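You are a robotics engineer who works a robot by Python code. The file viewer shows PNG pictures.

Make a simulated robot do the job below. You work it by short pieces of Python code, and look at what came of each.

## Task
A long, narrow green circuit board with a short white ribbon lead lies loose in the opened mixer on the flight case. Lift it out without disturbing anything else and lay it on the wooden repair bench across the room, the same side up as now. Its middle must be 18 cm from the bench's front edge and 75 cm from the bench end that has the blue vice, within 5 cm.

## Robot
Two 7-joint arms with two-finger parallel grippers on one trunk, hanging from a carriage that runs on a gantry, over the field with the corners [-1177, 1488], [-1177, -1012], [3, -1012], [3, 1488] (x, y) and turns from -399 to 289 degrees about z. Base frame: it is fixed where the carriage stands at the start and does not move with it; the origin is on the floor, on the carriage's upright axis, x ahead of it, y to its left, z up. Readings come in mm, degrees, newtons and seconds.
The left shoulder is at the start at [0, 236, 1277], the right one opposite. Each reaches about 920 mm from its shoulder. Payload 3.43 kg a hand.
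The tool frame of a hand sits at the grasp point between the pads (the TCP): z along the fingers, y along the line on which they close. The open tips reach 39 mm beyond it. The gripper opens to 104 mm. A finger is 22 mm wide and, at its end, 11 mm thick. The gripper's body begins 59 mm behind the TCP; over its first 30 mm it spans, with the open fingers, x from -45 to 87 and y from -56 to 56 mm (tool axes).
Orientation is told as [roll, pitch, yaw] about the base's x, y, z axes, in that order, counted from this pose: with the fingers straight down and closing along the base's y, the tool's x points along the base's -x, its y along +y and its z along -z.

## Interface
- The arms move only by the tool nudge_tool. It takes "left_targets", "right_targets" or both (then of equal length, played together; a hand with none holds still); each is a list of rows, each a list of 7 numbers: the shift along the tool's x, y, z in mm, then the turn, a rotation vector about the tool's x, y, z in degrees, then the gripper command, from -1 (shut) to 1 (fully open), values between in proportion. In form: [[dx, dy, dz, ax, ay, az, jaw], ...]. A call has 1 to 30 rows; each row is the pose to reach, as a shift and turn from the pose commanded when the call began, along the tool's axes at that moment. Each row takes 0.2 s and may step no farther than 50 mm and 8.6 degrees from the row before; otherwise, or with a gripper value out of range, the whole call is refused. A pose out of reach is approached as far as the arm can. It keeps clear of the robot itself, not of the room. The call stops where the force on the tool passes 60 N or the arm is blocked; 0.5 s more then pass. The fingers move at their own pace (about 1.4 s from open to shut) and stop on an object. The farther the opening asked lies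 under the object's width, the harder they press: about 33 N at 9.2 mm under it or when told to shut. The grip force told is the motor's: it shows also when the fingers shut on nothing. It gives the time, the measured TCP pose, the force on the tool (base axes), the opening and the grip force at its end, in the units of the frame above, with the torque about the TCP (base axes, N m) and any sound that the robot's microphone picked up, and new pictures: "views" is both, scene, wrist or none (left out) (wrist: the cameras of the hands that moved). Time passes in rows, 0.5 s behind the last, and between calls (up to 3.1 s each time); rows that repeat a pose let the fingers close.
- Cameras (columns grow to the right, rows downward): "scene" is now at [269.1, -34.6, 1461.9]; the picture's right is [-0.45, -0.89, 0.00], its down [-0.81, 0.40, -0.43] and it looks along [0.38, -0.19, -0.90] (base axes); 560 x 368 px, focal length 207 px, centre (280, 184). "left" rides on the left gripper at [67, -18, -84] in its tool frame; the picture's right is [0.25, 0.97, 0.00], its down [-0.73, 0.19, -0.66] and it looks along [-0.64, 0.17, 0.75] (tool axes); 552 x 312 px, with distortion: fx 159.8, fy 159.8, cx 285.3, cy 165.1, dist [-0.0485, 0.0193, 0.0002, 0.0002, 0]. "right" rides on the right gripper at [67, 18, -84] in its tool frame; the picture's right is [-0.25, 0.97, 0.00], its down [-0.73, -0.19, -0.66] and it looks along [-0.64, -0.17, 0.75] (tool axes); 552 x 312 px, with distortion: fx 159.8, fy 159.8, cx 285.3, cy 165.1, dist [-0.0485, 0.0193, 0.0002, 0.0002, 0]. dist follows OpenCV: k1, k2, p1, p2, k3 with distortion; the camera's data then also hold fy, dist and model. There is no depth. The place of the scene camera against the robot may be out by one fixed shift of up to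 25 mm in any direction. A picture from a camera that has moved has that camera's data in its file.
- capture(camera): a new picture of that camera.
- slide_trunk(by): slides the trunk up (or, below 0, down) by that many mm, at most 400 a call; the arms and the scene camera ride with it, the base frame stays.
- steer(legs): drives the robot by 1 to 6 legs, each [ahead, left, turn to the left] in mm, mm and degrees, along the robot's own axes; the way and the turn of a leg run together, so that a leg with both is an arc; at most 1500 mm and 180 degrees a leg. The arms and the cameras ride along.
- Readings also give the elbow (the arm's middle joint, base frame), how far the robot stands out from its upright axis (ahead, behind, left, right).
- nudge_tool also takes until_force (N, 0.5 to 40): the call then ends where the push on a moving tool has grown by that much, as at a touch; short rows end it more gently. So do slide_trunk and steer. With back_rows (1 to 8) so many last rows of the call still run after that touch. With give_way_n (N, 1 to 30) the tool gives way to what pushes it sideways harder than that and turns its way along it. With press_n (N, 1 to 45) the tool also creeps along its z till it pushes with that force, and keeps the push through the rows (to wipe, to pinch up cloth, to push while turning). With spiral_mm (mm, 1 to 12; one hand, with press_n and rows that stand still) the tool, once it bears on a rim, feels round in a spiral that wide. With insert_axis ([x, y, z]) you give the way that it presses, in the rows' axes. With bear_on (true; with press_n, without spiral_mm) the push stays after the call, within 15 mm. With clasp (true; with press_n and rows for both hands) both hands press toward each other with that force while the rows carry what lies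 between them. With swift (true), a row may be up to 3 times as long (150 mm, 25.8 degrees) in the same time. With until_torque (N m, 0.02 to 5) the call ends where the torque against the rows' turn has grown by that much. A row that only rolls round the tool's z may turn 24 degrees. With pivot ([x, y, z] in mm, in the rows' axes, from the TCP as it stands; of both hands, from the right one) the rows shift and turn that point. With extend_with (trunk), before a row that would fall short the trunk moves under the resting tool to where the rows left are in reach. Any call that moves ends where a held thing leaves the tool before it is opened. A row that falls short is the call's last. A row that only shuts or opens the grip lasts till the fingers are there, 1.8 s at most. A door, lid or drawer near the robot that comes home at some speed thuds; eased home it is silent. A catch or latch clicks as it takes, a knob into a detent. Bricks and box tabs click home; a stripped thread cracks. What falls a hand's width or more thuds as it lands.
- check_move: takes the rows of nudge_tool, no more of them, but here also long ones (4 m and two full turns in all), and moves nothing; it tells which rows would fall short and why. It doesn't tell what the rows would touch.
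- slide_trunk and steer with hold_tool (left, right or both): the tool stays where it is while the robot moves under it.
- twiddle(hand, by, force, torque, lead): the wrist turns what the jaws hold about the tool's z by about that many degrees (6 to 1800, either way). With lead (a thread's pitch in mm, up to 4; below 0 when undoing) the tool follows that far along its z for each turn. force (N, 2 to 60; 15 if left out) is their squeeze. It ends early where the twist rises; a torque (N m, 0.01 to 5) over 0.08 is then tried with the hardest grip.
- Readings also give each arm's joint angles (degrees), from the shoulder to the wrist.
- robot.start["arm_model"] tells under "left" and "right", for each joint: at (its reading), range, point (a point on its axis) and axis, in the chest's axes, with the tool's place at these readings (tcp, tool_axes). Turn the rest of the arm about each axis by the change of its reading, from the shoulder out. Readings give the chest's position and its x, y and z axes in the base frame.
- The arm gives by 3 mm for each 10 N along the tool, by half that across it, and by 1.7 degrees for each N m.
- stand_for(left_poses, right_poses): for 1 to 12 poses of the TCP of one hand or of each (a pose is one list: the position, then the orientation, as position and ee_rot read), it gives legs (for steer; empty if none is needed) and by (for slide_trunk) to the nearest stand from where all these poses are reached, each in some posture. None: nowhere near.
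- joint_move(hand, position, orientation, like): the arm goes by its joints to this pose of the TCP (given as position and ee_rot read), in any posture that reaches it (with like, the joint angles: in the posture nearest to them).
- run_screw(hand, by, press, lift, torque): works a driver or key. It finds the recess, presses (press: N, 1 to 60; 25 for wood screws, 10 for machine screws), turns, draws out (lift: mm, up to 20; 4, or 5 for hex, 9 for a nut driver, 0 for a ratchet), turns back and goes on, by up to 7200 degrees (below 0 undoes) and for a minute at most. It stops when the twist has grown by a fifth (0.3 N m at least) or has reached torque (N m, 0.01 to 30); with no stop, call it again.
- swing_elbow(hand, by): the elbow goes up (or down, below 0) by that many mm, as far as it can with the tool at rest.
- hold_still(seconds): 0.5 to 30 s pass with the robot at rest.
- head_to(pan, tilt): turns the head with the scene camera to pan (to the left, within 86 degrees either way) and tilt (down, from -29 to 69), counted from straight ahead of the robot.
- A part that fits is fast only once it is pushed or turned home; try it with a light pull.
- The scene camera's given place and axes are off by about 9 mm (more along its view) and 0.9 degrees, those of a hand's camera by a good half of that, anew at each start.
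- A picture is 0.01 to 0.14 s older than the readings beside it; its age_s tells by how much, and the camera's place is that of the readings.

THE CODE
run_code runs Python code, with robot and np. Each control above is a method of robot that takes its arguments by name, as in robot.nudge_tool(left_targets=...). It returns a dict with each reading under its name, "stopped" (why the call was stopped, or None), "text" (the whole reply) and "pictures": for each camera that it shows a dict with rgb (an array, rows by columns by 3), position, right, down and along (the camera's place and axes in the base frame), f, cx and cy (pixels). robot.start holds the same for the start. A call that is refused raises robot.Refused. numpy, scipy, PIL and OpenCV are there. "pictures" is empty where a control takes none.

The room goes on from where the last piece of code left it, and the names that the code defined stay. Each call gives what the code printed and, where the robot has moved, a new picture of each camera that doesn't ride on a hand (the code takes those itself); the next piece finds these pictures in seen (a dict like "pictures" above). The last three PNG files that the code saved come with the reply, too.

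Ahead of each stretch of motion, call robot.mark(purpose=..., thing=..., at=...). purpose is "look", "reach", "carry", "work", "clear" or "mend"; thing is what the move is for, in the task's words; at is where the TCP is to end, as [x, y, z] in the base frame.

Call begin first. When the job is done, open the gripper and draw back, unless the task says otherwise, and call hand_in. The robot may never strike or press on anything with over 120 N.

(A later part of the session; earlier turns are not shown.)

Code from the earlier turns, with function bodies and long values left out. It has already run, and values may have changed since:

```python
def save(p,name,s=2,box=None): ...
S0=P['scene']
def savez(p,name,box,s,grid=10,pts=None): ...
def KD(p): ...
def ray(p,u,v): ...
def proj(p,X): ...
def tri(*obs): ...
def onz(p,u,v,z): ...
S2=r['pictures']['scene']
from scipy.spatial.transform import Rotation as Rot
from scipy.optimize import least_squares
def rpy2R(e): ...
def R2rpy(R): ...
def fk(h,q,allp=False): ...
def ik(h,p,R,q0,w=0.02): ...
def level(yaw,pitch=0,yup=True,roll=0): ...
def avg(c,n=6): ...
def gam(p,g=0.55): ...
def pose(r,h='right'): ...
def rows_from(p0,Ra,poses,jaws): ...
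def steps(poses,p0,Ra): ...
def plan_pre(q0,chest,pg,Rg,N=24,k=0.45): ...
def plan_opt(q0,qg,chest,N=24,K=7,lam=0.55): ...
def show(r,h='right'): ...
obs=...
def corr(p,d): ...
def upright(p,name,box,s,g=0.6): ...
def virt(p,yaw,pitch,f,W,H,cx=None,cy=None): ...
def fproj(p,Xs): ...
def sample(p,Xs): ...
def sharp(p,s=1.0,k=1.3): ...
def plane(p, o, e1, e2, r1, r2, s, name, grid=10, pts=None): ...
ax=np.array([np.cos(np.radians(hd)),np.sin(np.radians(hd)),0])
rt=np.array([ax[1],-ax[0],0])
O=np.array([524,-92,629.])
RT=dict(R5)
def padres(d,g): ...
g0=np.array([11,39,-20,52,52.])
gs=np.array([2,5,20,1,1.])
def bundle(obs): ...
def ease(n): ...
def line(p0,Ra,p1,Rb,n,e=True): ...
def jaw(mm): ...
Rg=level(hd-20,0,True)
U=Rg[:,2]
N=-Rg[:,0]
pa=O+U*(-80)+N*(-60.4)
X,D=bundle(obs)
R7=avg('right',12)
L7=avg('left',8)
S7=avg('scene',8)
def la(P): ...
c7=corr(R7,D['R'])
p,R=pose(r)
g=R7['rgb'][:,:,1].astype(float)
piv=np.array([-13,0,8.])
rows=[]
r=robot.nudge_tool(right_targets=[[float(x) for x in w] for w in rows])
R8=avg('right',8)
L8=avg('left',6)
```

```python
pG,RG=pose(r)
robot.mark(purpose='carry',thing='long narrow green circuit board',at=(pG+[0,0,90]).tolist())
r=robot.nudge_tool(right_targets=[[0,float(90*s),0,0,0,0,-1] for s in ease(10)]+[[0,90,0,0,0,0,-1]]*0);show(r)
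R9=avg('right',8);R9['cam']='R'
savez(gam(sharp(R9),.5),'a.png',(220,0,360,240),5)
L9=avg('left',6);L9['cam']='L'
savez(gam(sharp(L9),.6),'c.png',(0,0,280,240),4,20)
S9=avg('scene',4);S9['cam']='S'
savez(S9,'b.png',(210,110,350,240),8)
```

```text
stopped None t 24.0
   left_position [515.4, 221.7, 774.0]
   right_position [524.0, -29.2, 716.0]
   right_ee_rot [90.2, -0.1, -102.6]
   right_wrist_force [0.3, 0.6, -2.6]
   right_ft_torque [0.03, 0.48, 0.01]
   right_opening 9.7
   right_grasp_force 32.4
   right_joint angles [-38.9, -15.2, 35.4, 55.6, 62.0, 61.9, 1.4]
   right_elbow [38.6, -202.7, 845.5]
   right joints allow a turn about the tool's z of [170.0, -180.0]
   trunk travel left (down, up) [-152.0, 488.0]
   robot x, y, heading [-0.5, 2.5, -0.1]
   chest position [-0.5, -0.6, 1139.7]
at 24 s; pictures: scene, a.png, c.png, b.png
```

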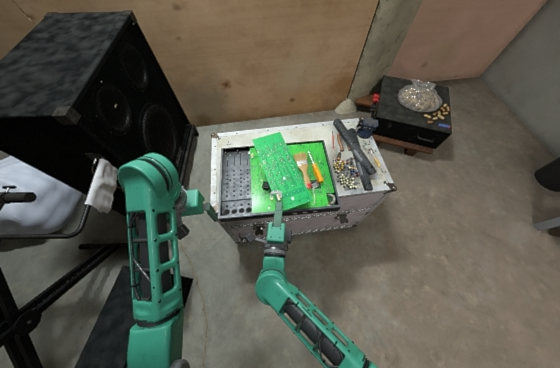

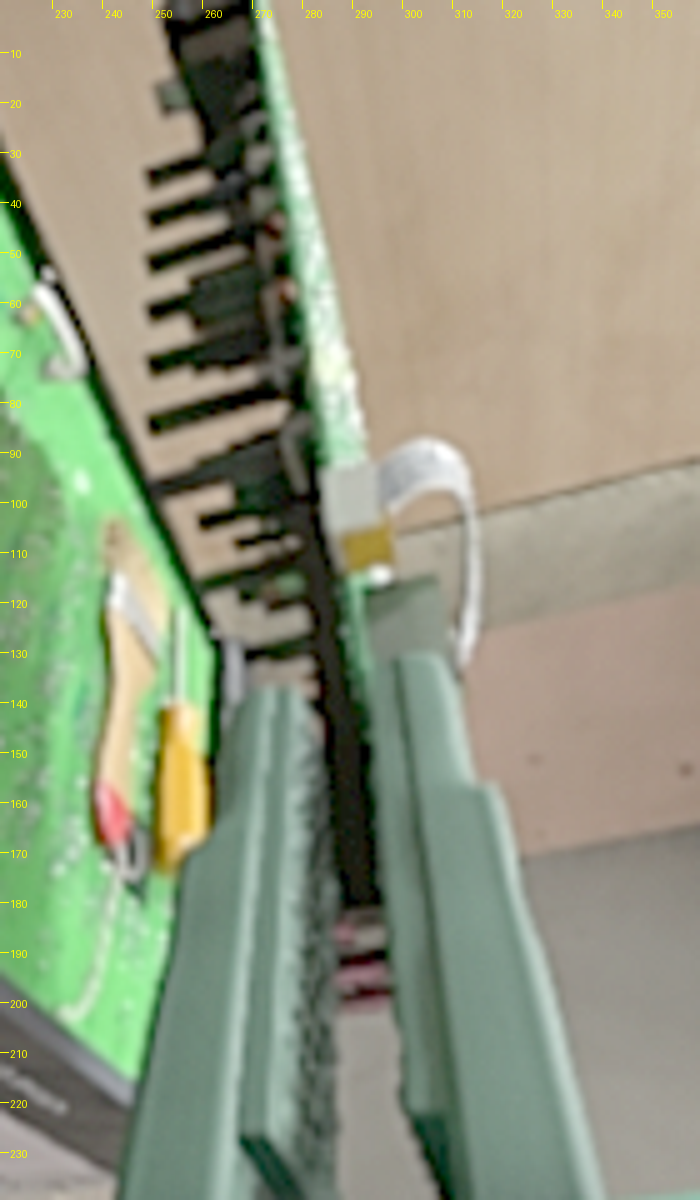

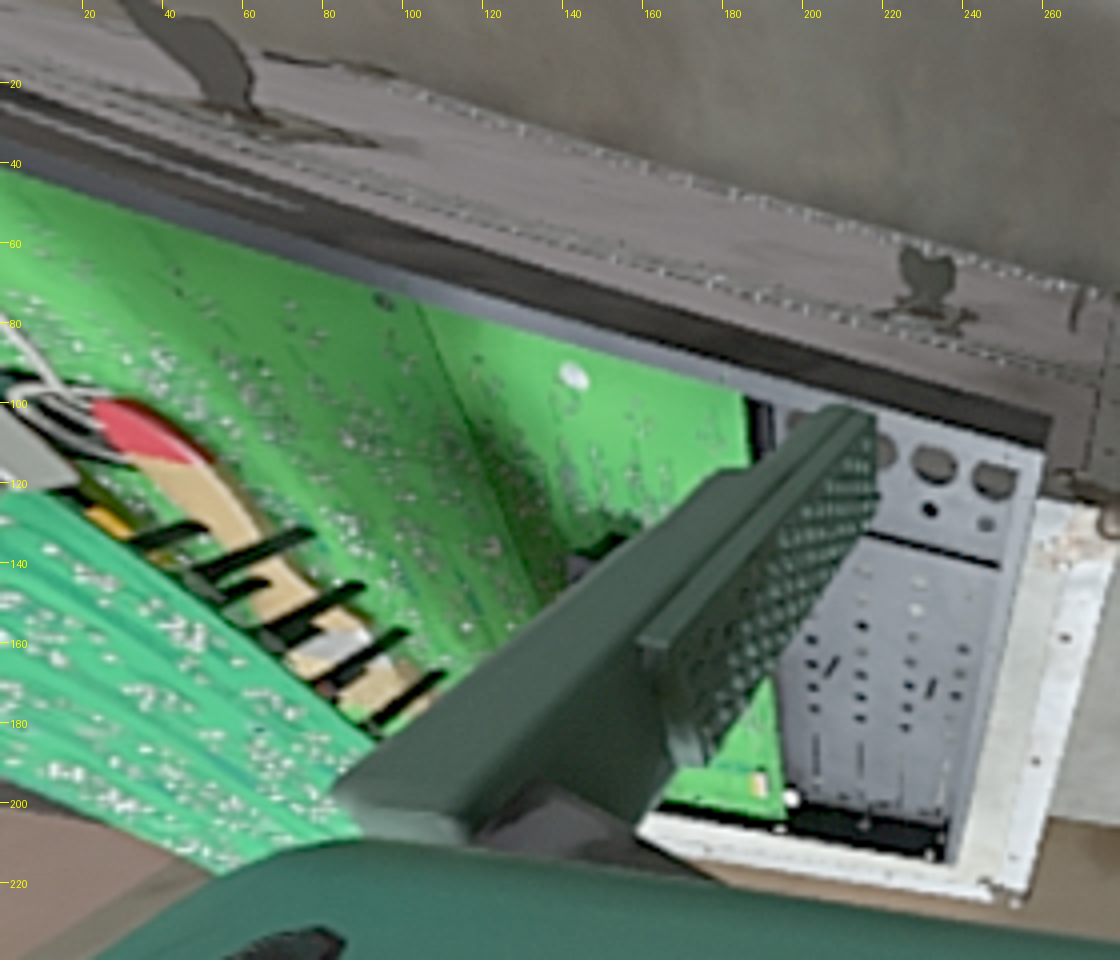

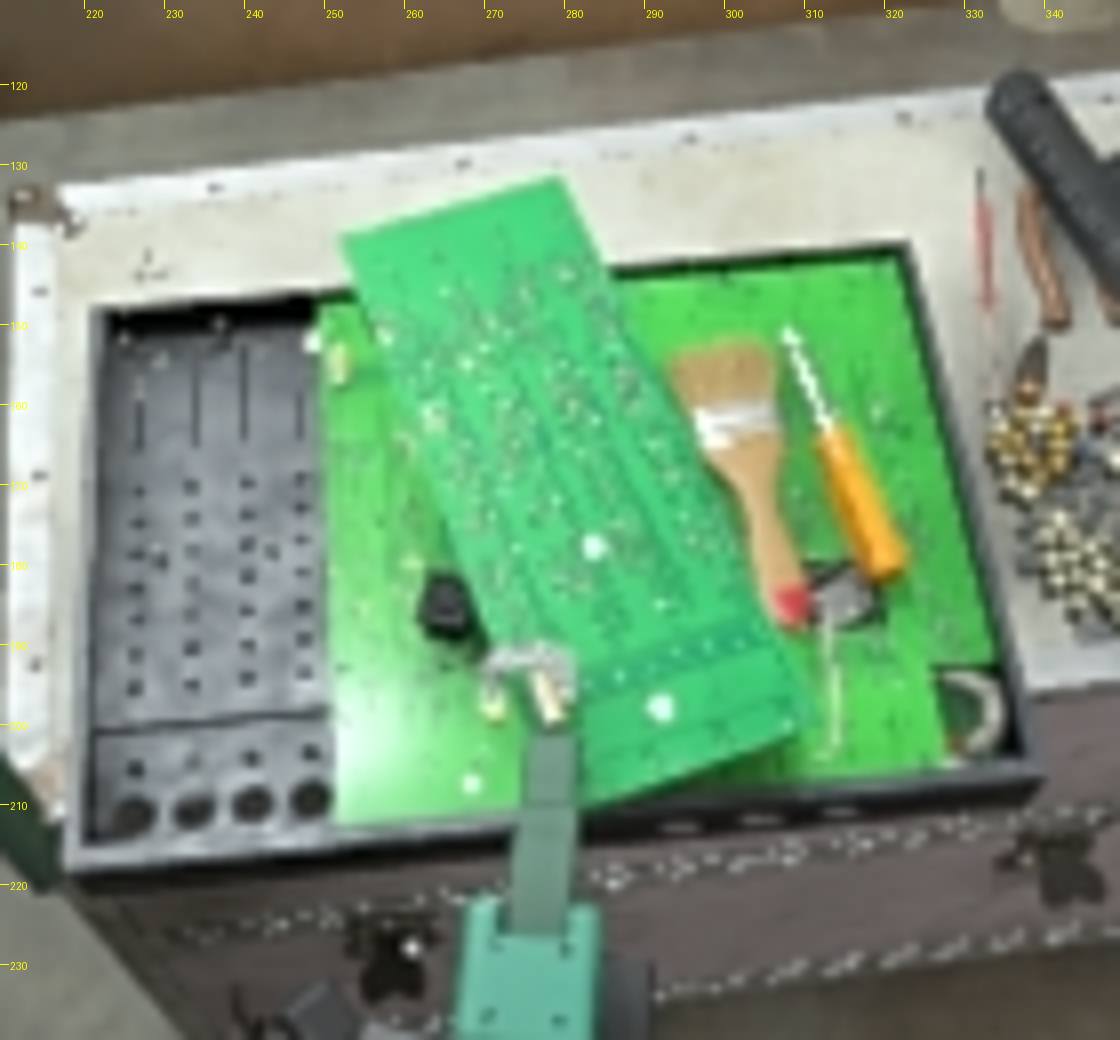

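```python
c2=corr(S2,D['S'])
fl=onz(c2,269,216,0);fr=onz(c2,402,222,0);print(fl,fr,onz(corr(S0,D['S']),452.5,161.5,0), onz(c2,230,184,0))
def ony(p,u,v,y):
    o,d=ray(p,u,v);return o+d*(y-o[1])/d[1]
for y in(fl[1],fl[1]+40):
    print(ony(c2,255.5,139.3,y).round(),ony(c2,417,143,y).round(),ony(c2,255.7,143.3,y).round())
# board in the tool frame
p,R=pose(r)
cs=corr(S9,D['S'])
B={n:onz(cs,u,v,720.5) for n,(u,v) in dict(farL=(252,138.7),farR=(279.5,131.2),nearR=(312.3,200),dot1=(292.2,197.8),dot2=(283.8,177.8)).items()}
for n in B: print(n,B[n].round(1),(B[n]-X[n]).round(1))
mid=sum(X[n] for n in('nearL','nearR','farL','farR'))/4
RG=level(-12.8,0,True);pG=np.array([524.5,-29.5,624.5])
midT=RG.T@(mid-pG);print(mid,midT)
```

```text
[ 4.34572721e+02 -1.68656569e+03  2.27373675e-13] [ -924.82909725 -1690.53628509     0.        ] [  430.58744151 -1717.97960637     0.        ] [  993.032174  -2230.2182243     0.       ]
[  521. -1687.   853.] [ -749. -1687.   861.] [  522. -1687.   818.]
[  513. -1647.   870.] [ -725. -1647.   878.] [  514. -1647.   836.]
farL [822.2  30.4 720.5] [-1.1  1.4 93.7]
farR [844.7 -79.2 720.5] [-6.7  1.5 97.9]
nearR [ 540.4 -143.8  720.5] [ 1.4  1.8 93. ]
dot1 [557.4 -80.1 720.5] [ 1.8  1.2 92.4]
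dot2 [635.6 -64.2 720.5] [ 2.   1.  91.8]
[682.27430611 -57.34985089 626.11281529] [  7.79689637   1.61281529 160.02360535]
at 24 s; pictures: none, as the robot has not moved
```

```python
robot.mark(purpose='carry',thing='long narrow green circuit board',at=[-207,-1677,900])
rows=[[0,float(275*s),0,0,0,0,-1] for s in ease(12)]
c=robot.check_move(right_targets=rows);print(c['text'])
def leg(a,b):
    th=np.radians(b[2]-a[2]);h=np.radians(a[2])+th/2
    d=np.array(b[:2])-a[:2];k=1 if abs(th)<1e-6 else (th/2)/np.sin(th/2)
    return [float(k*(d[0]*np.cos(h)+d[1]*np.sin(h))),float(k*(-d[0]*np.sin(h)+d[1]*np.cos(h))),float(b[2]-a[2])]
if 'short' not in c['text']:
    r=robot.nudge_tool(right_targets=rows);show(r)
    if r['stopped'] is None and r['right_opening']>8 and r['right_position'][2]>980:
        W=[r['robot x, y, heading'],[-195,-420,-45],[-175,-995,-90]]
        legs=[leg(a,b) for a,b in zip(W,W[1:])];print(legs)
        r=robot.steer(legs=legs);show(r)
        r=robot.head_to(pan=18,tilt=45)
        S10=avg('scene',6);S10['cam']='S';R10=avg('right',6);R10['cam']='R';L10=avg('left',6);L10['cam']='L'
        savez(S10,'a.png',(0,0,560,368),2,40);savez(gam(R10,.7),'b.png',(0,0,552,312),2,40);savez(gam(L10,.7),'c.png',(0,0,552,312),2,40)
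```

```text
every row is in reach
stopped None t 26.9
   left_position [515.4, 221.7, 774.0]
   right_position [523.8, -28.1, 990.0]
   right_ee_rot [90.2, 0.0, -102.6]
   right_wrist_force [-0.1, -0.2, -3.0]
   right_ft_torque [0.04, 0.52, 0.01]
   right_opening 9.7
   right_grasp_force 33.4
   right_joint angles [-38.8, -30.0, 63.6, 78.0, 88.9, 63.8, -44.1]
   right_elbow [31.9, -209.8, 883.3]
   right joints allow a turn about the tool's z of [220.0, -140.0]
   trunk travel left (down, up) [-152.0, 488.0]
   robot x, y, heading [-0.5, 2.5, -0.1]
   chest position [-0.4, -0.6, 1139.7]
[[-18.06390668797514, -476.8960500217137, -44.9], [552.9881647908734, -206.84078299739602, -45.0]]
stopped None t 32.8
   left_position [46.0, -1513.5, 771.7]
   right_position [-204.4, -1518.9, 988.8]
   right_ee_rot [90.0, -0.2, 167.0]
   right_wrist_force [0.3, -0.6, -2.3]
   right_ft_torque [0.51, -0.08, 0.01]
   right_opening 9.7
   right_grasp_force 33.2
   right_joint angles [-39.0, -30.0, 63.7, 78.0, 88.9, 64.0, -44.4]
   right_elbow [-383.3, -1026.2, 889.4]
   trunk travel left (down, up) [-152.0, 488.0]
   robot x, y, heading [-171.3, -994.8, -90.3]
   chest position [-171.3, -996.1, 1139.8]
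at 34 s; pictures: scene, a.png, b.png, c.png
```

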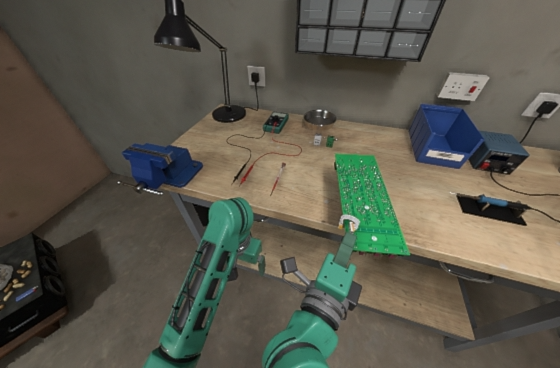

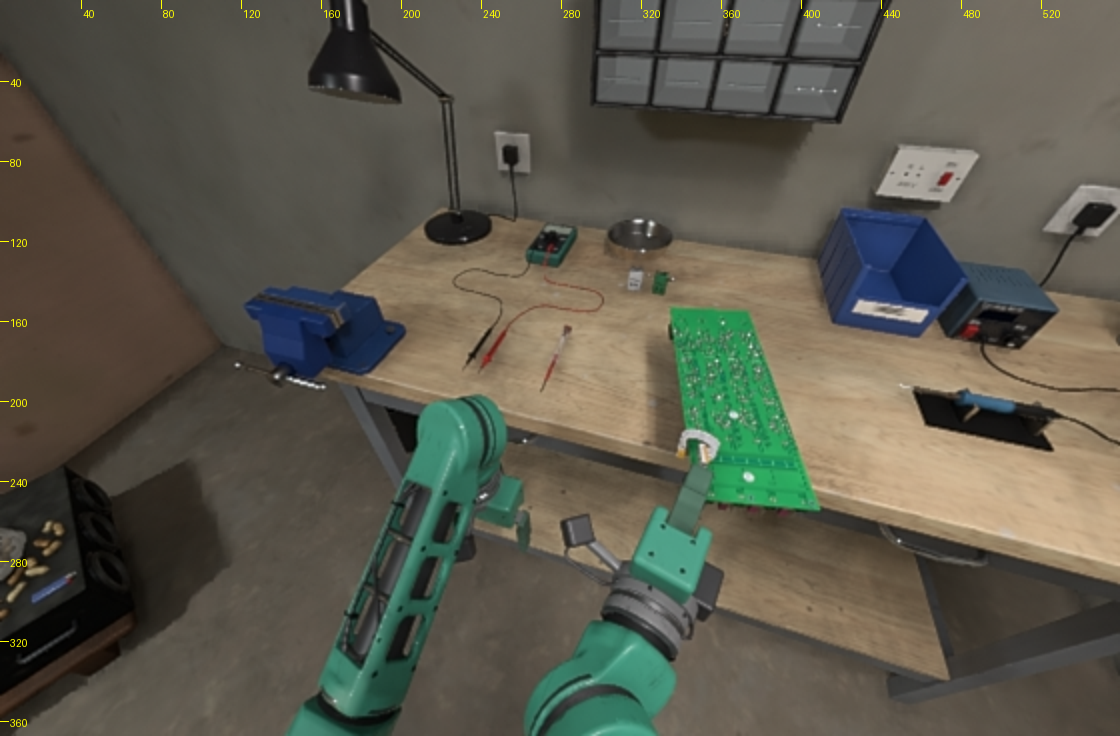

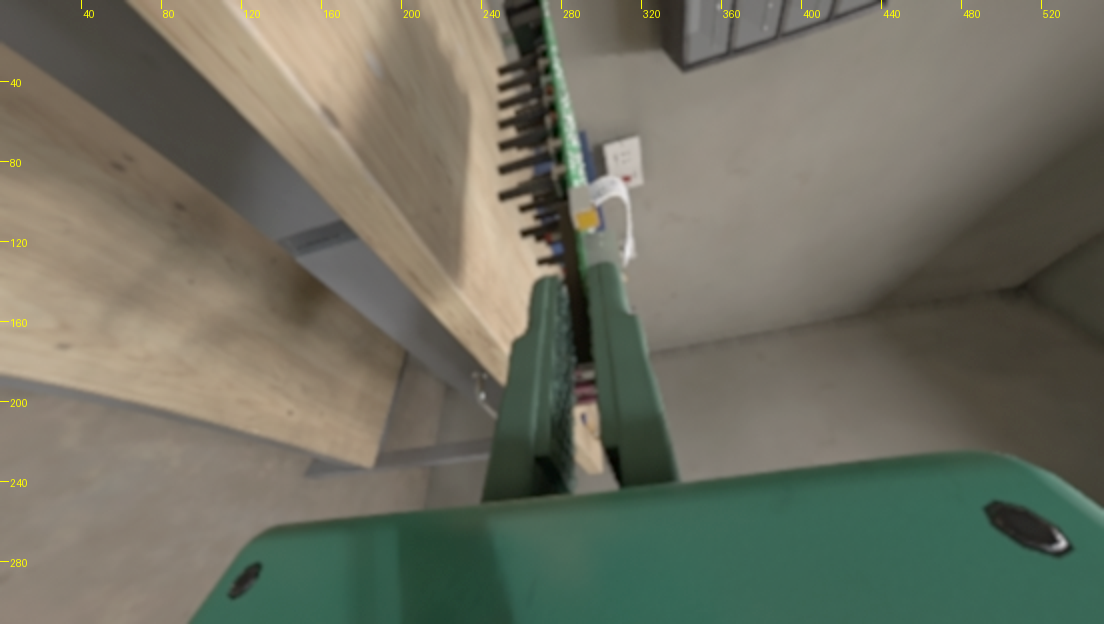

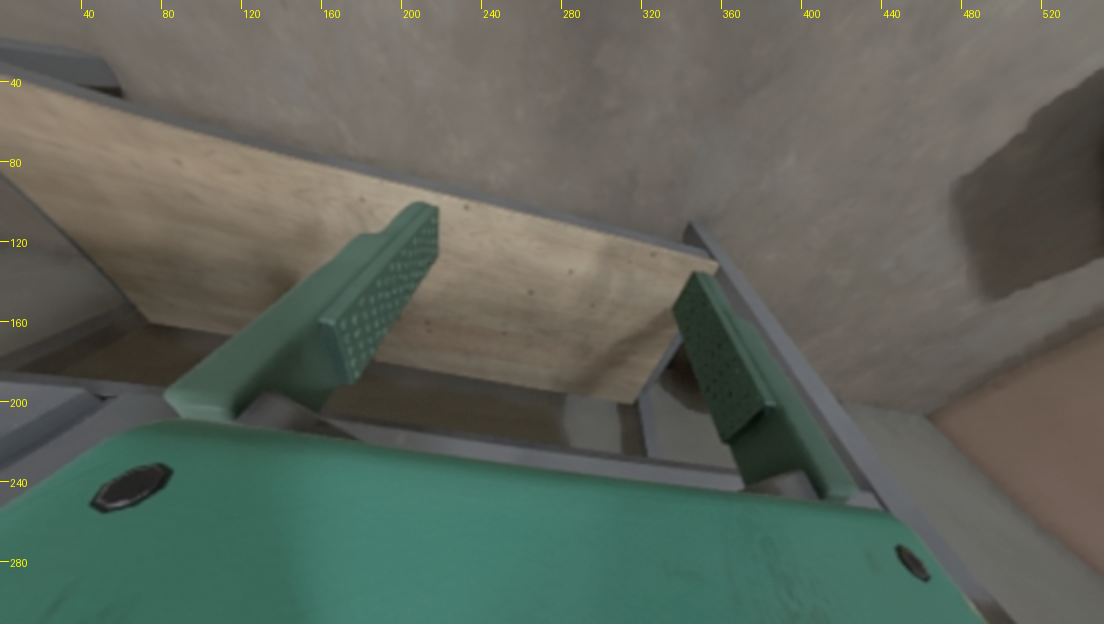

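```python
savez(sharp(S10),'a.png',(110,85,345,235),5)
savez(sharp(S10),'b.png',(330,90,560,300),5)
savez(sharp(R10),'c.png',(50,0,320,250),4,20)
```

```text
at 34 s; pictures: a.png, b.png, c.png
```

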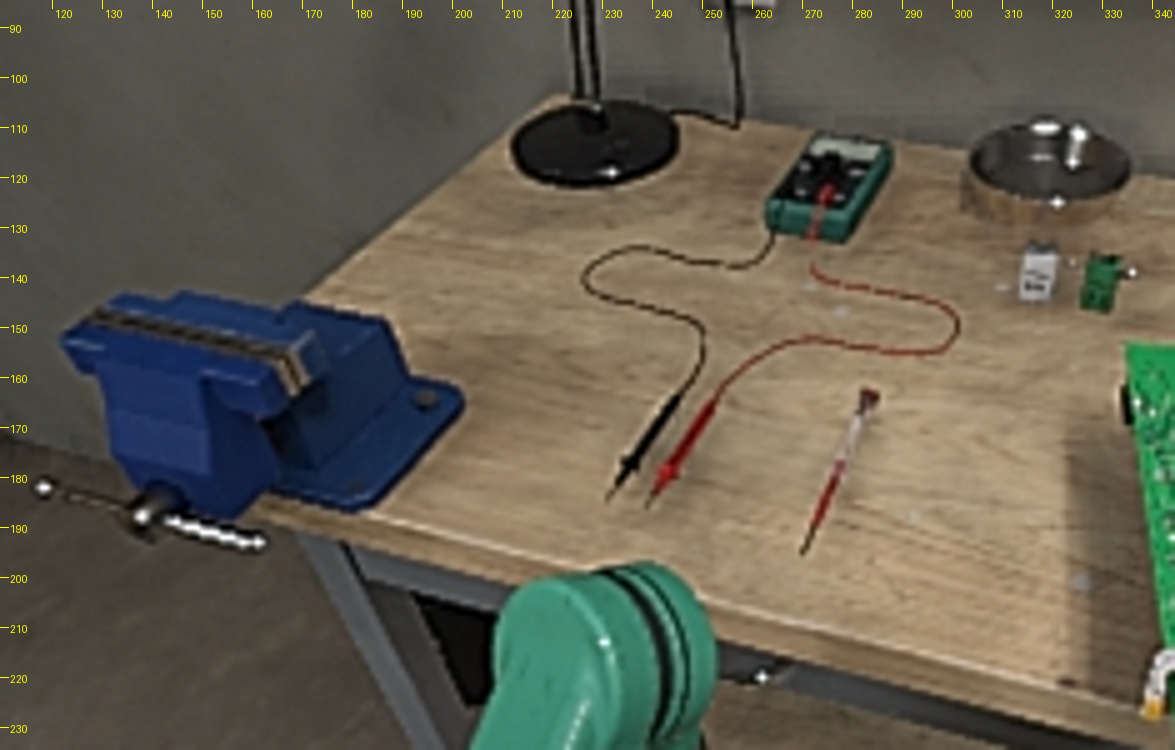

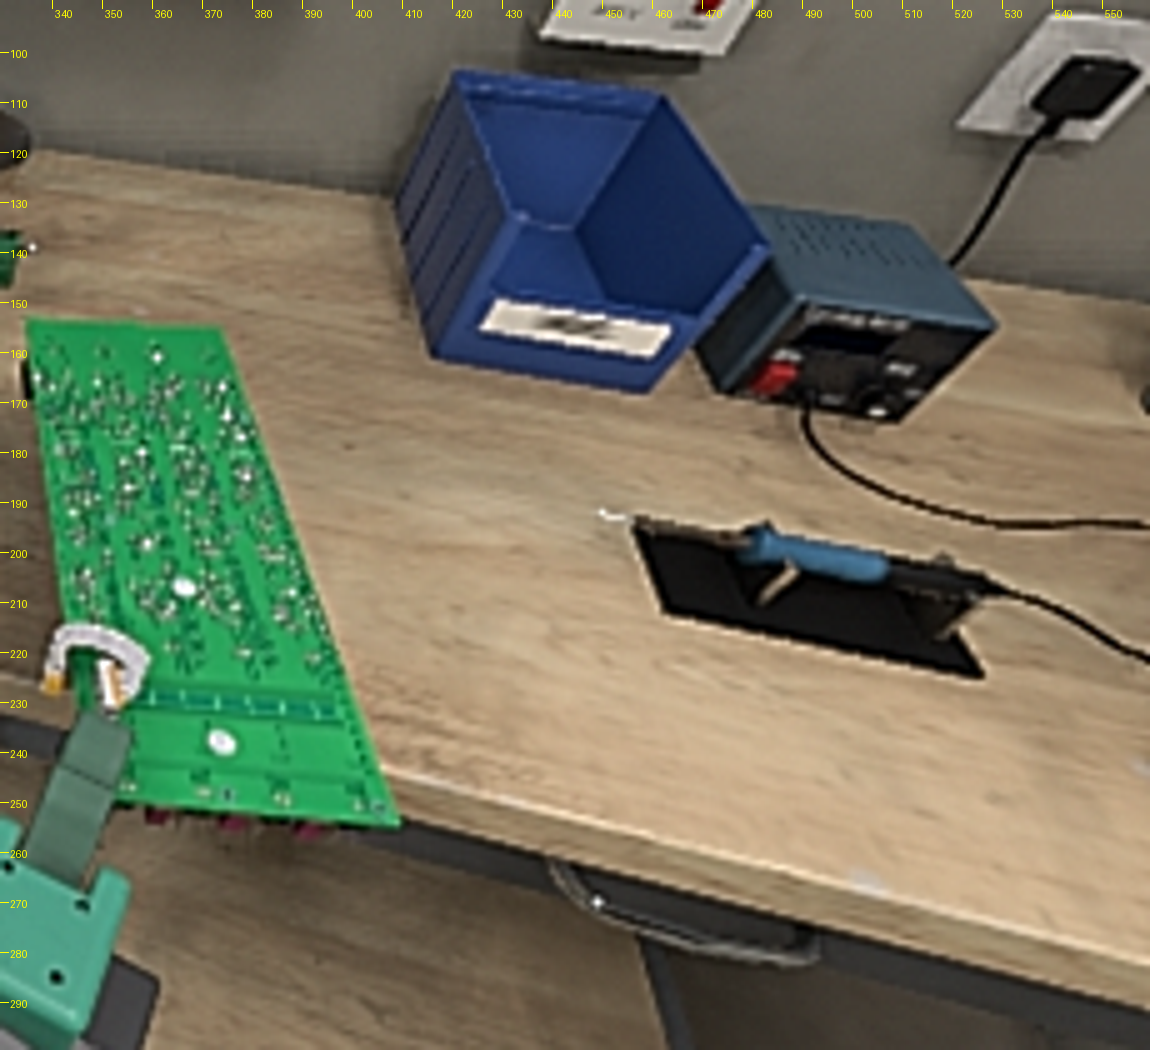

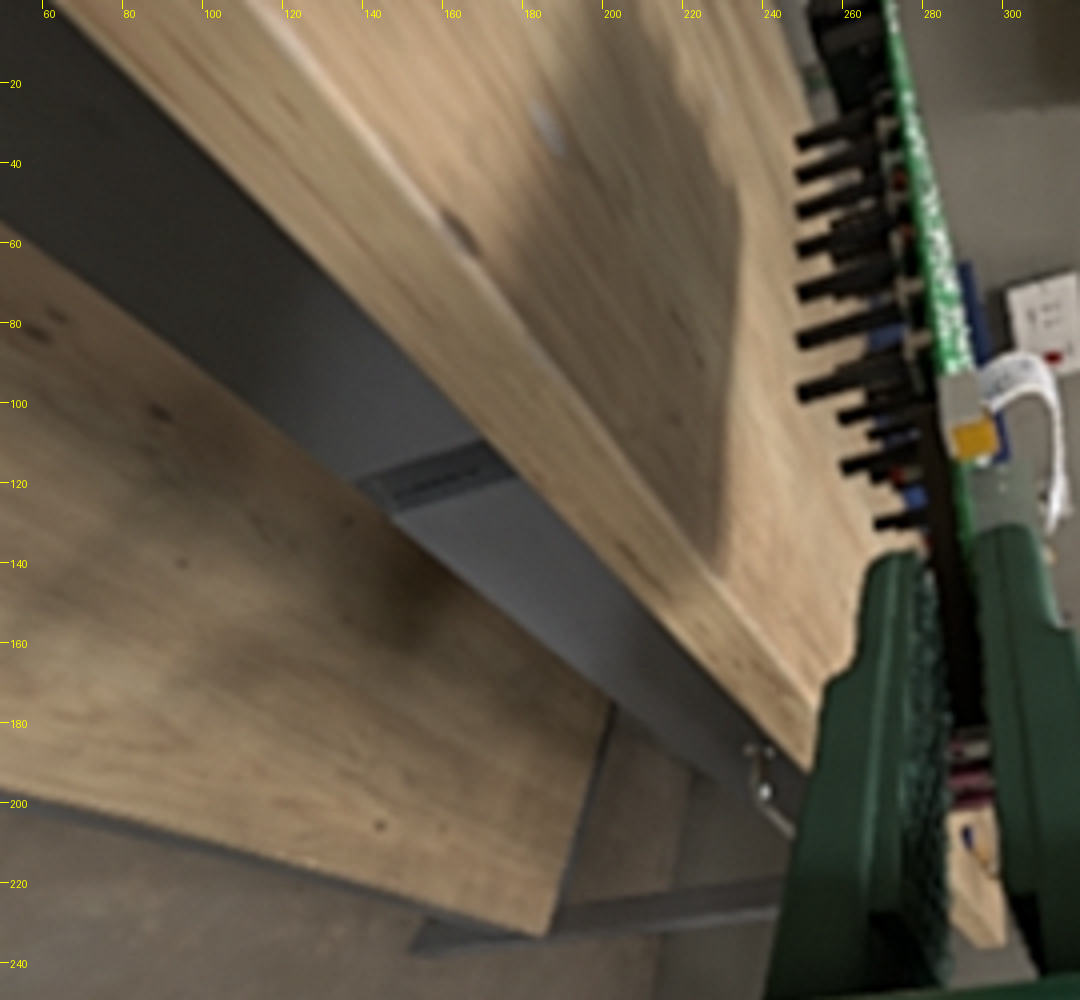

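```python
ob2=dict(obs)
ob2.update({
'backL':[(S2,265.5,116.5),(S10,221,103.3)],
'binL':[(S2,365.5,125.3),(S10,416,161)],
'binR':[(S2,381,125.5),(S10,459.5,168)],
'standR':[(S2,402.5,135),(S10,526.5,225)],
'green':[(S2,330,122.5),(S10,330,141)],
'smudge':[(S10,325.5,201),(R10,186,31.5)],
'knot':[(S10,323,221.2),(R10,164,58)],
'switch':[(S2,378.3,98),(S10,472.5,89.3),(R10,312.6,88.6)],
'shelfR':[(S2,407.7,204),(S10,474,339.5),(R10,185.7,233.3)],
'shelfL':[(S2,270.3,199),(S0,479,147),(L10,358.5,130.5)],
'shelfBL':[(S2,274.7,171.5),(S0,528,121),(L10,316.7,201.5)],
'shelfBR':[(S2,389,175.5),(R10,202.5,174.5),(L10,74,160.5)],
})
import io,contextlib
buf=io.StringIO()
with contextlib.redirect_stdout(buf): X2,D2=bundle(ob2)
ls=buf.getvalue().split('\n');print(ls[0]);print('\n'.join(ls[-13:]))
for DD in (D,D2):
  cs=corr(S10,DD['S']);cr=corr(R10,DD['R']);c2=corr(S2,DD['S'])
  for z in(850,865):
    print(z,'front',[onz(cs,u,v,z)[:2].round().tolist() for u,v in[(190,190),(255,206.3),(320,223),(410,245.5),(555,282.5)]],[onz(cr,u,v,z)[:2].round().tolist() for u,v in[(111,0),(228,146)]],onz(c2,255.5,139.3,z)[:2].round())
    print('  end',[onz(cs,u,v,z)[:2].round().tolist() for u,v in[(170,144),(195,124),(221,103.3)]])
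p,R=pose(r)
for n,uv in dict(farL=(334.7,153.2),farR=(373.5,155),nearR=(409.7,254.7),dot1=(373.8,238),dot2=(366.4,207)).items():
    print(n,(R.T@(onz(cs,*uv,p[2]+4.8)-p)).round(1),(RG.T@(X[n]-pG)).round(1))
plane(cs,[0,0,858],[-1,0,0],[0,1,0],(-600,900),(-2300,-1500),0.8,'a.png',100)
```

```text
{'S': array([-8.  , -2.32, -7.5 ,  0.3 , -0.01,  0.18]), 'L': array([-0.12,  2.91,  4.55,  0.02, -0.25, -0.03]), 'R': array([-2.76,  1.18,  2.47,  0.39, -0.23,  0.  ])} [ 10.1  33.3 -34.9  52.2  52.2]
backL [  518.5 -2273.9   874.3] lat/along [2131.4 -466.5] [0.1, 0.0]
binL [ -429.2 -2015.2   887.8] lat/along [ 1678.3 -1338.1] [0.1, 0.0]
binR [ -568.2 -2015.7   889.1] lat/along [ 1649.4 -1474.1] [0.1, 0.0]
standR [ -673.7 -1800.2   888. ] lat/along [ 1416.6 -1531.7] [0.6, 0.1]
green [ -111.  -2031.1   902.2] lat/along [ 1761.1 -1030.4] [0.0, 0.0]
smudge [ -150.6 -1742.7   868.2] lat/along [ 1470.8 -1008.2] [2.8, 0.2]
knot [ -156.7 -1669.3   861.5] lat/along [1397.8 -998.6] [3.4, 0.2]
switch [ -565.7 -2241.6  1077.8] lat/along [ 1870.8 -1519.3] [0.3, 0.1, 0.0]
shelfR [ -887.8 -1704.2   245.1] lat/along [ 1277.5 -1720.6] [0.2, 0.1, 0.2]
shelfL [  419.6 -1704.5   236.2] lat/along [1554.  -442.8] [0.6, 0.2, 0.1]
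shelfBL [  418.5 -2205.2   255.1] lat/along [2043.2 -549.7] [0.7, 0.2, 0.1]
shelfBR [ -871.8 -2181.5   256. ] lat/along [ 1747.3 -1805.8] [0.6, 11.0, 0.8]

850 front [[312.0, -1671.0], [72.0, -1672.0], [-138.0, -1671.0], [-387.0, -1672.0], [-711.0, -1672.0]] [[-110.0, -1677.0], [-317.0, -1677.0]] [  522. -1693.]
  end [[556.0, -1881.0], [550.0, -2063.0], [541.0, -2311.0]]
865 front [[299.0, -1660.0], [66.0, -1661.0], [-138.0, -1660.0], [-379.0, -1662.0], [-695.0, -1661.0]] [[-111.0, -1655.0], [-298.0, -1656.0]] [  516. -1659.]
  end [[536.0, -1865.0], [530.0, -2041.0], [522.0, -2282.0]]
850 front [[308.0, -1668.0], [68.0, -1669.0], [-140.0, -1667.0], [-384.0, -1668.0], [-700.0, -1666.0]] [[-109.0, -1677.0], [-317.0, -1678.0]] [  532. -1720.]
  end [[558.0, -1882.0], [555.0, -2068.0], [551.0, -2323.0]]
865 front [[295.0, -1658.0], [62.0, -1658.0], [-140.0, -1656.0], [-377.0, -1657.0], [-684.0, -1656.0]] [[-111.0, -1655.0], [-297.0, -1656.0]] [  525. -1684.]
  end [[538.0, -1865.0], [535.0, -2045.0], [531.0, -2293.0]]
farL [133.7   5.3 281.9] [123.2   2.3 278.5]
farR [ 32.    4.9 331.1] [ 22.5  -1.9 330.1]
nearR [-98.7   4.5  47.2] [-110.     3.    39.8]
dot1 [-32.3   4.7  49.2] [-43.7   3.6  41.8]
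dot2 [  0.5   4.8 122.1] [-10.7   4.2 114.2]
at 34 s; pictures: a.png
```

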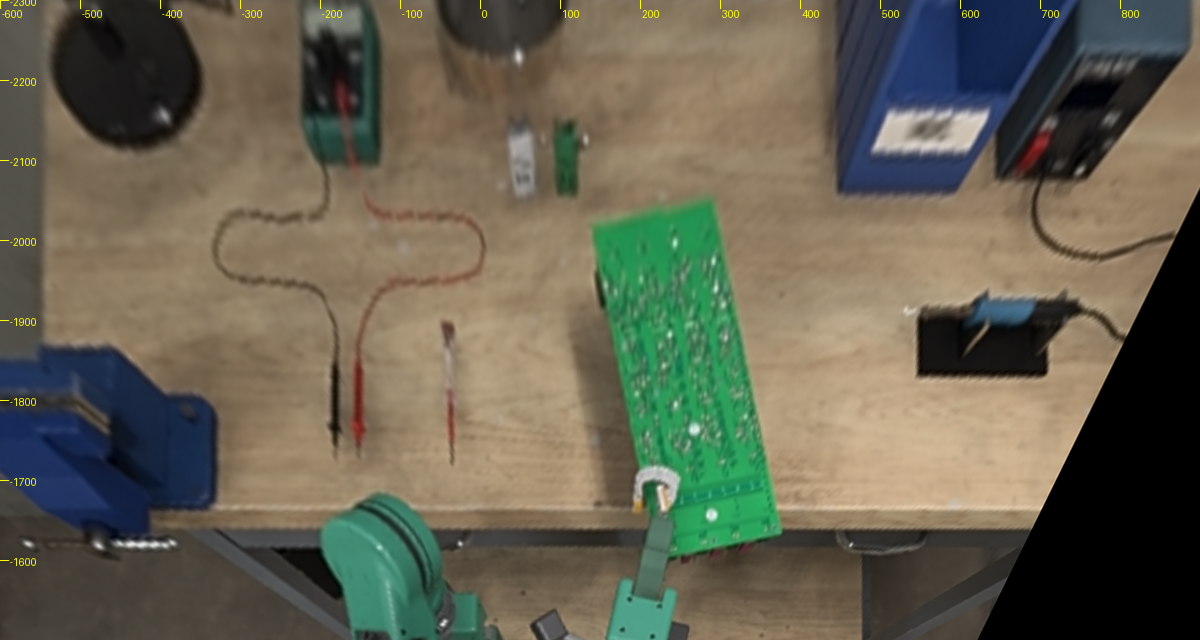

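```python
def tcp_from_cam(Rp):
    A=np.stack([Rp['right'],Rp['down'],Rp['along']],1);Bm=np.stack([RT['right'],RT['down'],RT['along']],1)
    Rm=A@Bm.T;return Rp['position']-Rm@RT['position'],Rm
T9=((tcp_from_cam(R9)[0]+[524,-29.2,716])/2,tcp_from_cam(R9)[1]);T10=((tcp_from_cam(R10)[0]+p)/2,tcp_from_cam(R10)[1])
held={'farL':[(S9,252,138.7,T9),(S10,334.7,153.2,T10)],'farR':[(S9,279.5,131.2,T9),(S10,373.5,155,T10)],'nearR':[(S9,312.3,200,T9),(S10,409.7,254.7,T10)],'dot1':[(S9,292.2,197.8,T9),(S10,373.8,238,T10)],'dot2':[(S9,283.8,177.8,T9),(S10,366.4,207,T10)]}
ob3={k:v for k,v in ob2.items()};ob3['shelfBR']=[ob2['shelfBR'][0],ob2['shelfBR'][2]]
S10['hd']=-90.3
top=['backL','binL','binR','standR','smudge','knot']
front=[(S10,190,190),(S10,255,206.3),(S10,320,223),(S10,410,245.5),(S10,555,282.5),(R10,111,0),(R10,228,146),(S2,255.5,139.3),(S2,417,143)]
endp=[(S10,170,144),(S10,195,124),(S10,221,103.3),(S2,255.5,139.3),(S2,265.5,116.5)]
def cor2(p,x):
    i={'S':0,'L':6,'R':12}[p['cam']];q=corr(p,x[i:i+6])
    if p['cam']=='S': q['position']=q['position']+x[23:26]+Rot.from_euler('z',p.get('hd',0),degrees=True).apply(x[26:29].copy())
    return q
def bundle3(obs,zfix=None):
    names=list(obs);X0=np.array([tri(*obs[n])[0] for n in names]);hn=list(held);H0=np.array([RG.T@(X[n]-pG) for n in hn])
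    sig=np.r_[[5,5,8],[.6]*3,[3,3,4],[.35]*3,[3,3,4],[.35]*3]
    def f(x):
        res=[x[:18]/sig,padres(x[12:18],x[18:23])/.5,(x[18:23]-g0)/gs,x[23:29]/12];Z,Y,XE=x[29:32];Xs=x[32:].reshape(-1,3);cache={}
        def C(p):
            if id(p) not in cache: cache[id(p)]=cor2(p,x)
            return cache[id(p)]
        for n,Xi in zip(names,Xs):
            for p,u,v in obs[n]: res.append((np.array(fproj(C(p),Xi))-[u,v])/0.6)
            if n in top: res.append([(Xi[2]-Z)/1.5])
        for n,Hi,h0 in zip(hn,Xs[len(names):],H0):
            res.append((Hi-h0)/4)
            for p,u,v,T in held[n]: res.append((np.array(fproj(C(p),T[0]+T[1]@Hi))-[u,v])/0.7)
        for p,u,v in front: res.append([(onz(C(p),u,v,Z-1)[1]-Y)/(12 if p is S2 else 3)])
        for p,u,v in endp: res.append([(onz(C(p),u,v,Z-1)[0]-XE)/5])
        if zfix: res.append([(Z-zfix)/1.])
        return np.concatenate(res)
    s=least_squares(f,np.r_[np.zeros(18),g0,np.zeros(6),860,-1660,520,X0.ravel(),H0.ravel()],loss='soft_l1',x_scale='jac',max_nfev=30)
    x=s.x;print(s.cost,x[:18].round(1),x[23:29].round(1),'Z,Y,XE',x[29:32].round(1))
    Xs=x[32:].reshape(-1,3)
    for n,Xi in list(zip(names,Xs))[-12:]: print(n,Xi.round(),[np.abs(proj(cor2(p,x),Xi)[0]-[u,v]).max().round(1).item() for p,u,v in obs[n]])
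    print(dict(zip(hn,Xs[len(names):].round(1).tolist())))
    return x
xb=bundle3(ob3)
```

```text
48.32106946350155 [ 4.7 -1.3 -4.8  0.4 -0.   0.2  0.1  2.5  4.8 -0.  -0.2 -0.2 -2.9 -0.4
  3.9  0.1 -0.2 -0.1] [ 2.3 13.  -0.6  2.   0.7 -0.6] Z,Y,XE [  876.7 -1641.6   509.6]
backL [  506. -2263.   876.] [0.3, 0.1]
binL [ -443. -2023.   877.] [0.5, 0.1]
binR [ -586. -2025.   877.] [0.5, 0.1]
standR [ -691. -1803.   877.] [0.6, 0.1]
green [ -120. -2023.   902.] [0.0, 0.0]
smudge [ -151. -1726.   877.] [0.1, 0.0]
knot [ -155. -1648.   876.] [0.2, 0.1]
switch [ -574. -2237.  1076.] [0.2, 0.2, 1.3]
shelfR [ -900. -1703.   236.] [0.0, 0.1, 0.1]
shelfL [  419. -1704.   234.] [0.4, 0.1, 0.2]
shelfBL [  418. -2202.   255.] [0.5, 0.1, 0.1]
shelfBR [ -910. -2220.   233.] [0.0, 0.0]
{'farL': [122.8, 1.8, 278.8], 'farR': [21.0, -1.4, 330.0], 'nearR': [-108.6, 3.1, 40.3], 'dot1': [-42.8, 3.5, 42.5], 'dot2': [-10.3, 4.1, 114.8]}
at 34 s; pictures: none, as the robot has not moved
```

```python
Z,YF,XE=xb[29:32]
goal=np.array([XE-750,YF-180])
Rp=level(-103,0,True)
pP=np.r_[goal-(Rp@midT)[:2],Z+34]
print(pP)
robot.mark(purpose='carry',thing='long narrow green circuit board',at=pP.tolist())
p0=T10[0];Ra=level(-103,0,True)
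d=pP+[0,0,14]-p0
t=np.linspace(0,1,11)[1:]
sm=lambda t:np.clip(t,0,1)**2*(3-2*np.clip(t,0,1))
ps=[(p0+d*[sm(s/0.85),sm(s/0.85),sm((s-0.1)/0.9)],Rp) for s in t]
r=robot.nudge_tool(right_targets=rows_from(p0,Ra,ps,[-1]*10));show(r)
R11=avg('right',6);R11['cam']='R';S11=avg('scene',4);S11['cam']='S';S11['hd']=-90.3
c11=cor2(R11,xb)
pts=proj(c11,[[x,YF,Z] for x in range(-140,-600,-20)]+[[-151,-1726,Z],[-155,-1648,Z]])
savez(sharp(R11),'c.png',(50,0,320,280),4,20,pts)
```

```text
[ -211.96324796 -1663.92301355   910.68507041]
stopped None t 36.6
   left_position [45.5, -1515.5, 773.5]
   right_position [-212.2, -1661.7, 924.3]
   right_ee_rot [90.0, -0.2, 167.0]
   right_wrist_force [-0.5, 0.7, -2.7]
   right_ft_torque [0.53, -0.05, -0.02]
   right_opening 9.7
   right_grasp_force 32.7
   right_joint angles [-28.5, -0.9, 48.8, 52.0, 88.3, 48.9, -27.8]
   right_elbow [-339.8, -1121.9, 895.9]
   right joints allow a turn about the tool's z of [210.0, -160.0]
   trunk travel left (down, up) [-152.0, 488.0]
   robot x, y, heading [-171.5, -995.3, -90.3]
   chest position [-172.8, -996.8, 1138.8]
at 37 s; pictures: scene, c.png
```

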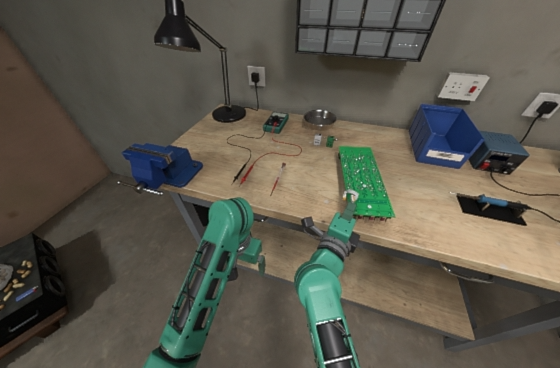

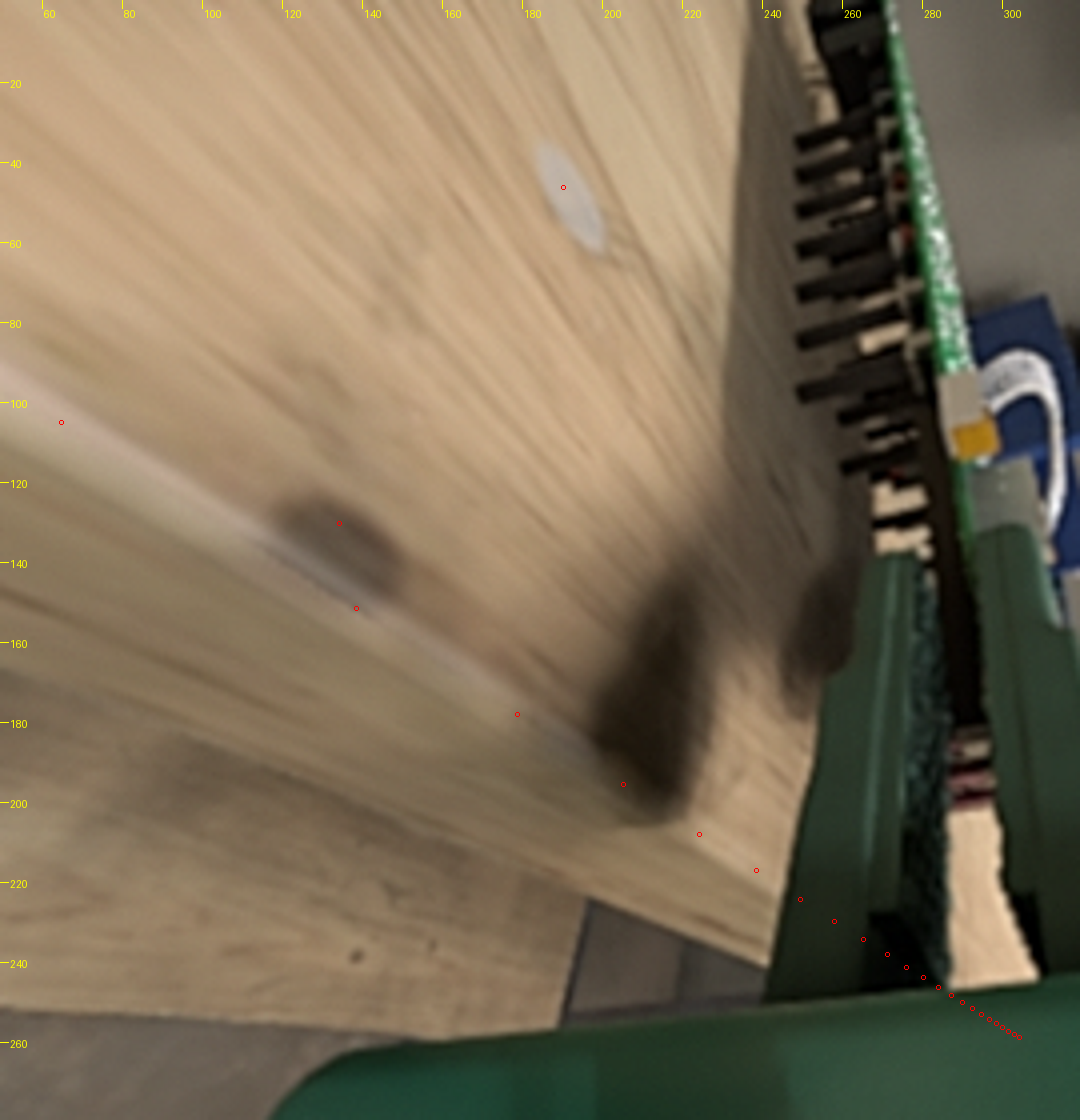

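```python
zs=[2.5,5,7]+list(np.arange(8,22.1,1))
r=robot.nudge_tool(right_targets=[[0,-float(z),min(1.5,float(z)/4),0,0,0,-1] for z in zs],until_force=2.0);show(r)
R12=avg('right',6);R12['cam']='R'
savez(gam(sharp(R12),.6),'c.png',(180,0,340,260),4,20)
```

```text
stopped stopped in row 8 (right hand): the force on the tool changed by as much as was asked; the commanded pose now lies on the row's line, as far along as the tool got t 38.7
   left_position [45.5, -1515.7, 773.5]
   right_position [-211.3, -1666.2, 914.8]
   right_ee_rot [90.3, -0.1, 167.1]
   right_wrist_force [-0.5, -0.6, -1.3]
   right_ft_torque [0.34, -0.05, 0.01]
   right_opening 9.7
   right_grasp_force 32.7
   right_joint angles [-28.4, 0.1, 47.1, 51.3, 86.5, 48.4, -25.3]
   right_elbow [-344.4, -1120.2, 892.4]
   right joints allow a turn about the tool's z of [200.0, -170.0]
   trunk travel left (down, up) [-152.0, 488.0]
   robot x, y, heading [-171.5, -995.3, -90.3]
   chest position [-172.9, -997.0, 1138.8]
at 39 s; pictures: scene, c.png
```

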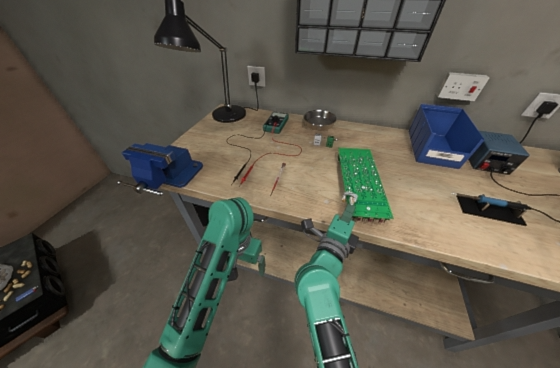

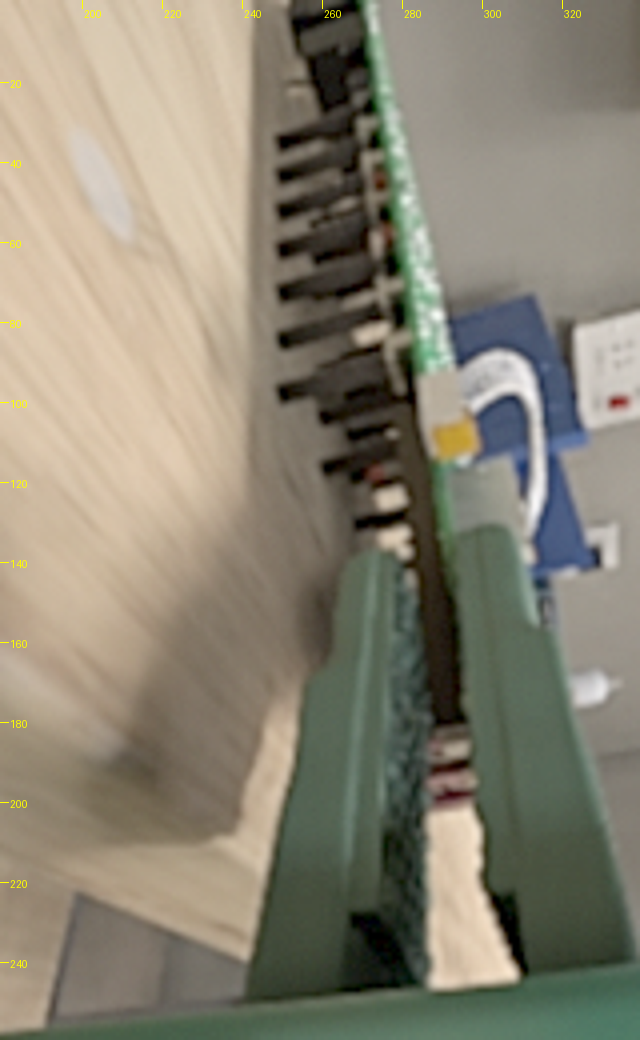

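```python
p,R=pose(r)
robot.mark(purpose='clear',thing='long narrow green circuit board',at=(p+R@[2,0,-130]).tolist())
r=robot.nudge_tool(right_targets=[[0,-1,0,0,0,0,jaw(14)],[0,-1.5,0,0,0,0,jaw(14)],[0,-1.5,-0.5,0,0,0,jaw(14)],[0.3,-1.5,-2,0,0,0,jaw(18)],[0.8,-1.5,-6,0,0,0,jaw(23)]]);show(r)
R13=avg('right',6);R13['cam']='R'
savez(gam(sharp(R13),.6),'c.png',(180,0,340,260),4,20)
```

```text
stopped None t 40.7
   left_position [45.5, -1515.9, 773.6]
   right_position [-211.7, -1658.2, 913.6]
   right_ee_rot [89.9, -0.3, 166.9]
   right_wrist_force [-0.5, 0.0, 0.4]
   right_ft_torque [0.0, -0.03, -0.01]
   right_opening 23.3
   right_grasp_force 0.1
   right_joint angles [-28.9, -1.5, 48.0, 52.3, 87.1, 49.1, -26.4]
   right_elbow [-344.6, -1122.2, 895.8]
   right joints allow a turn about the tool's z of [200.0, -170.0]
   trunk travel left (down, up) [-152.0, 488.0]
   robot x, y, heading [-171.5, -995.3, -90.3]
   chest position [-172.9, -997.1, 1138.8]
at 41 s; pictures: scene, c.png
```

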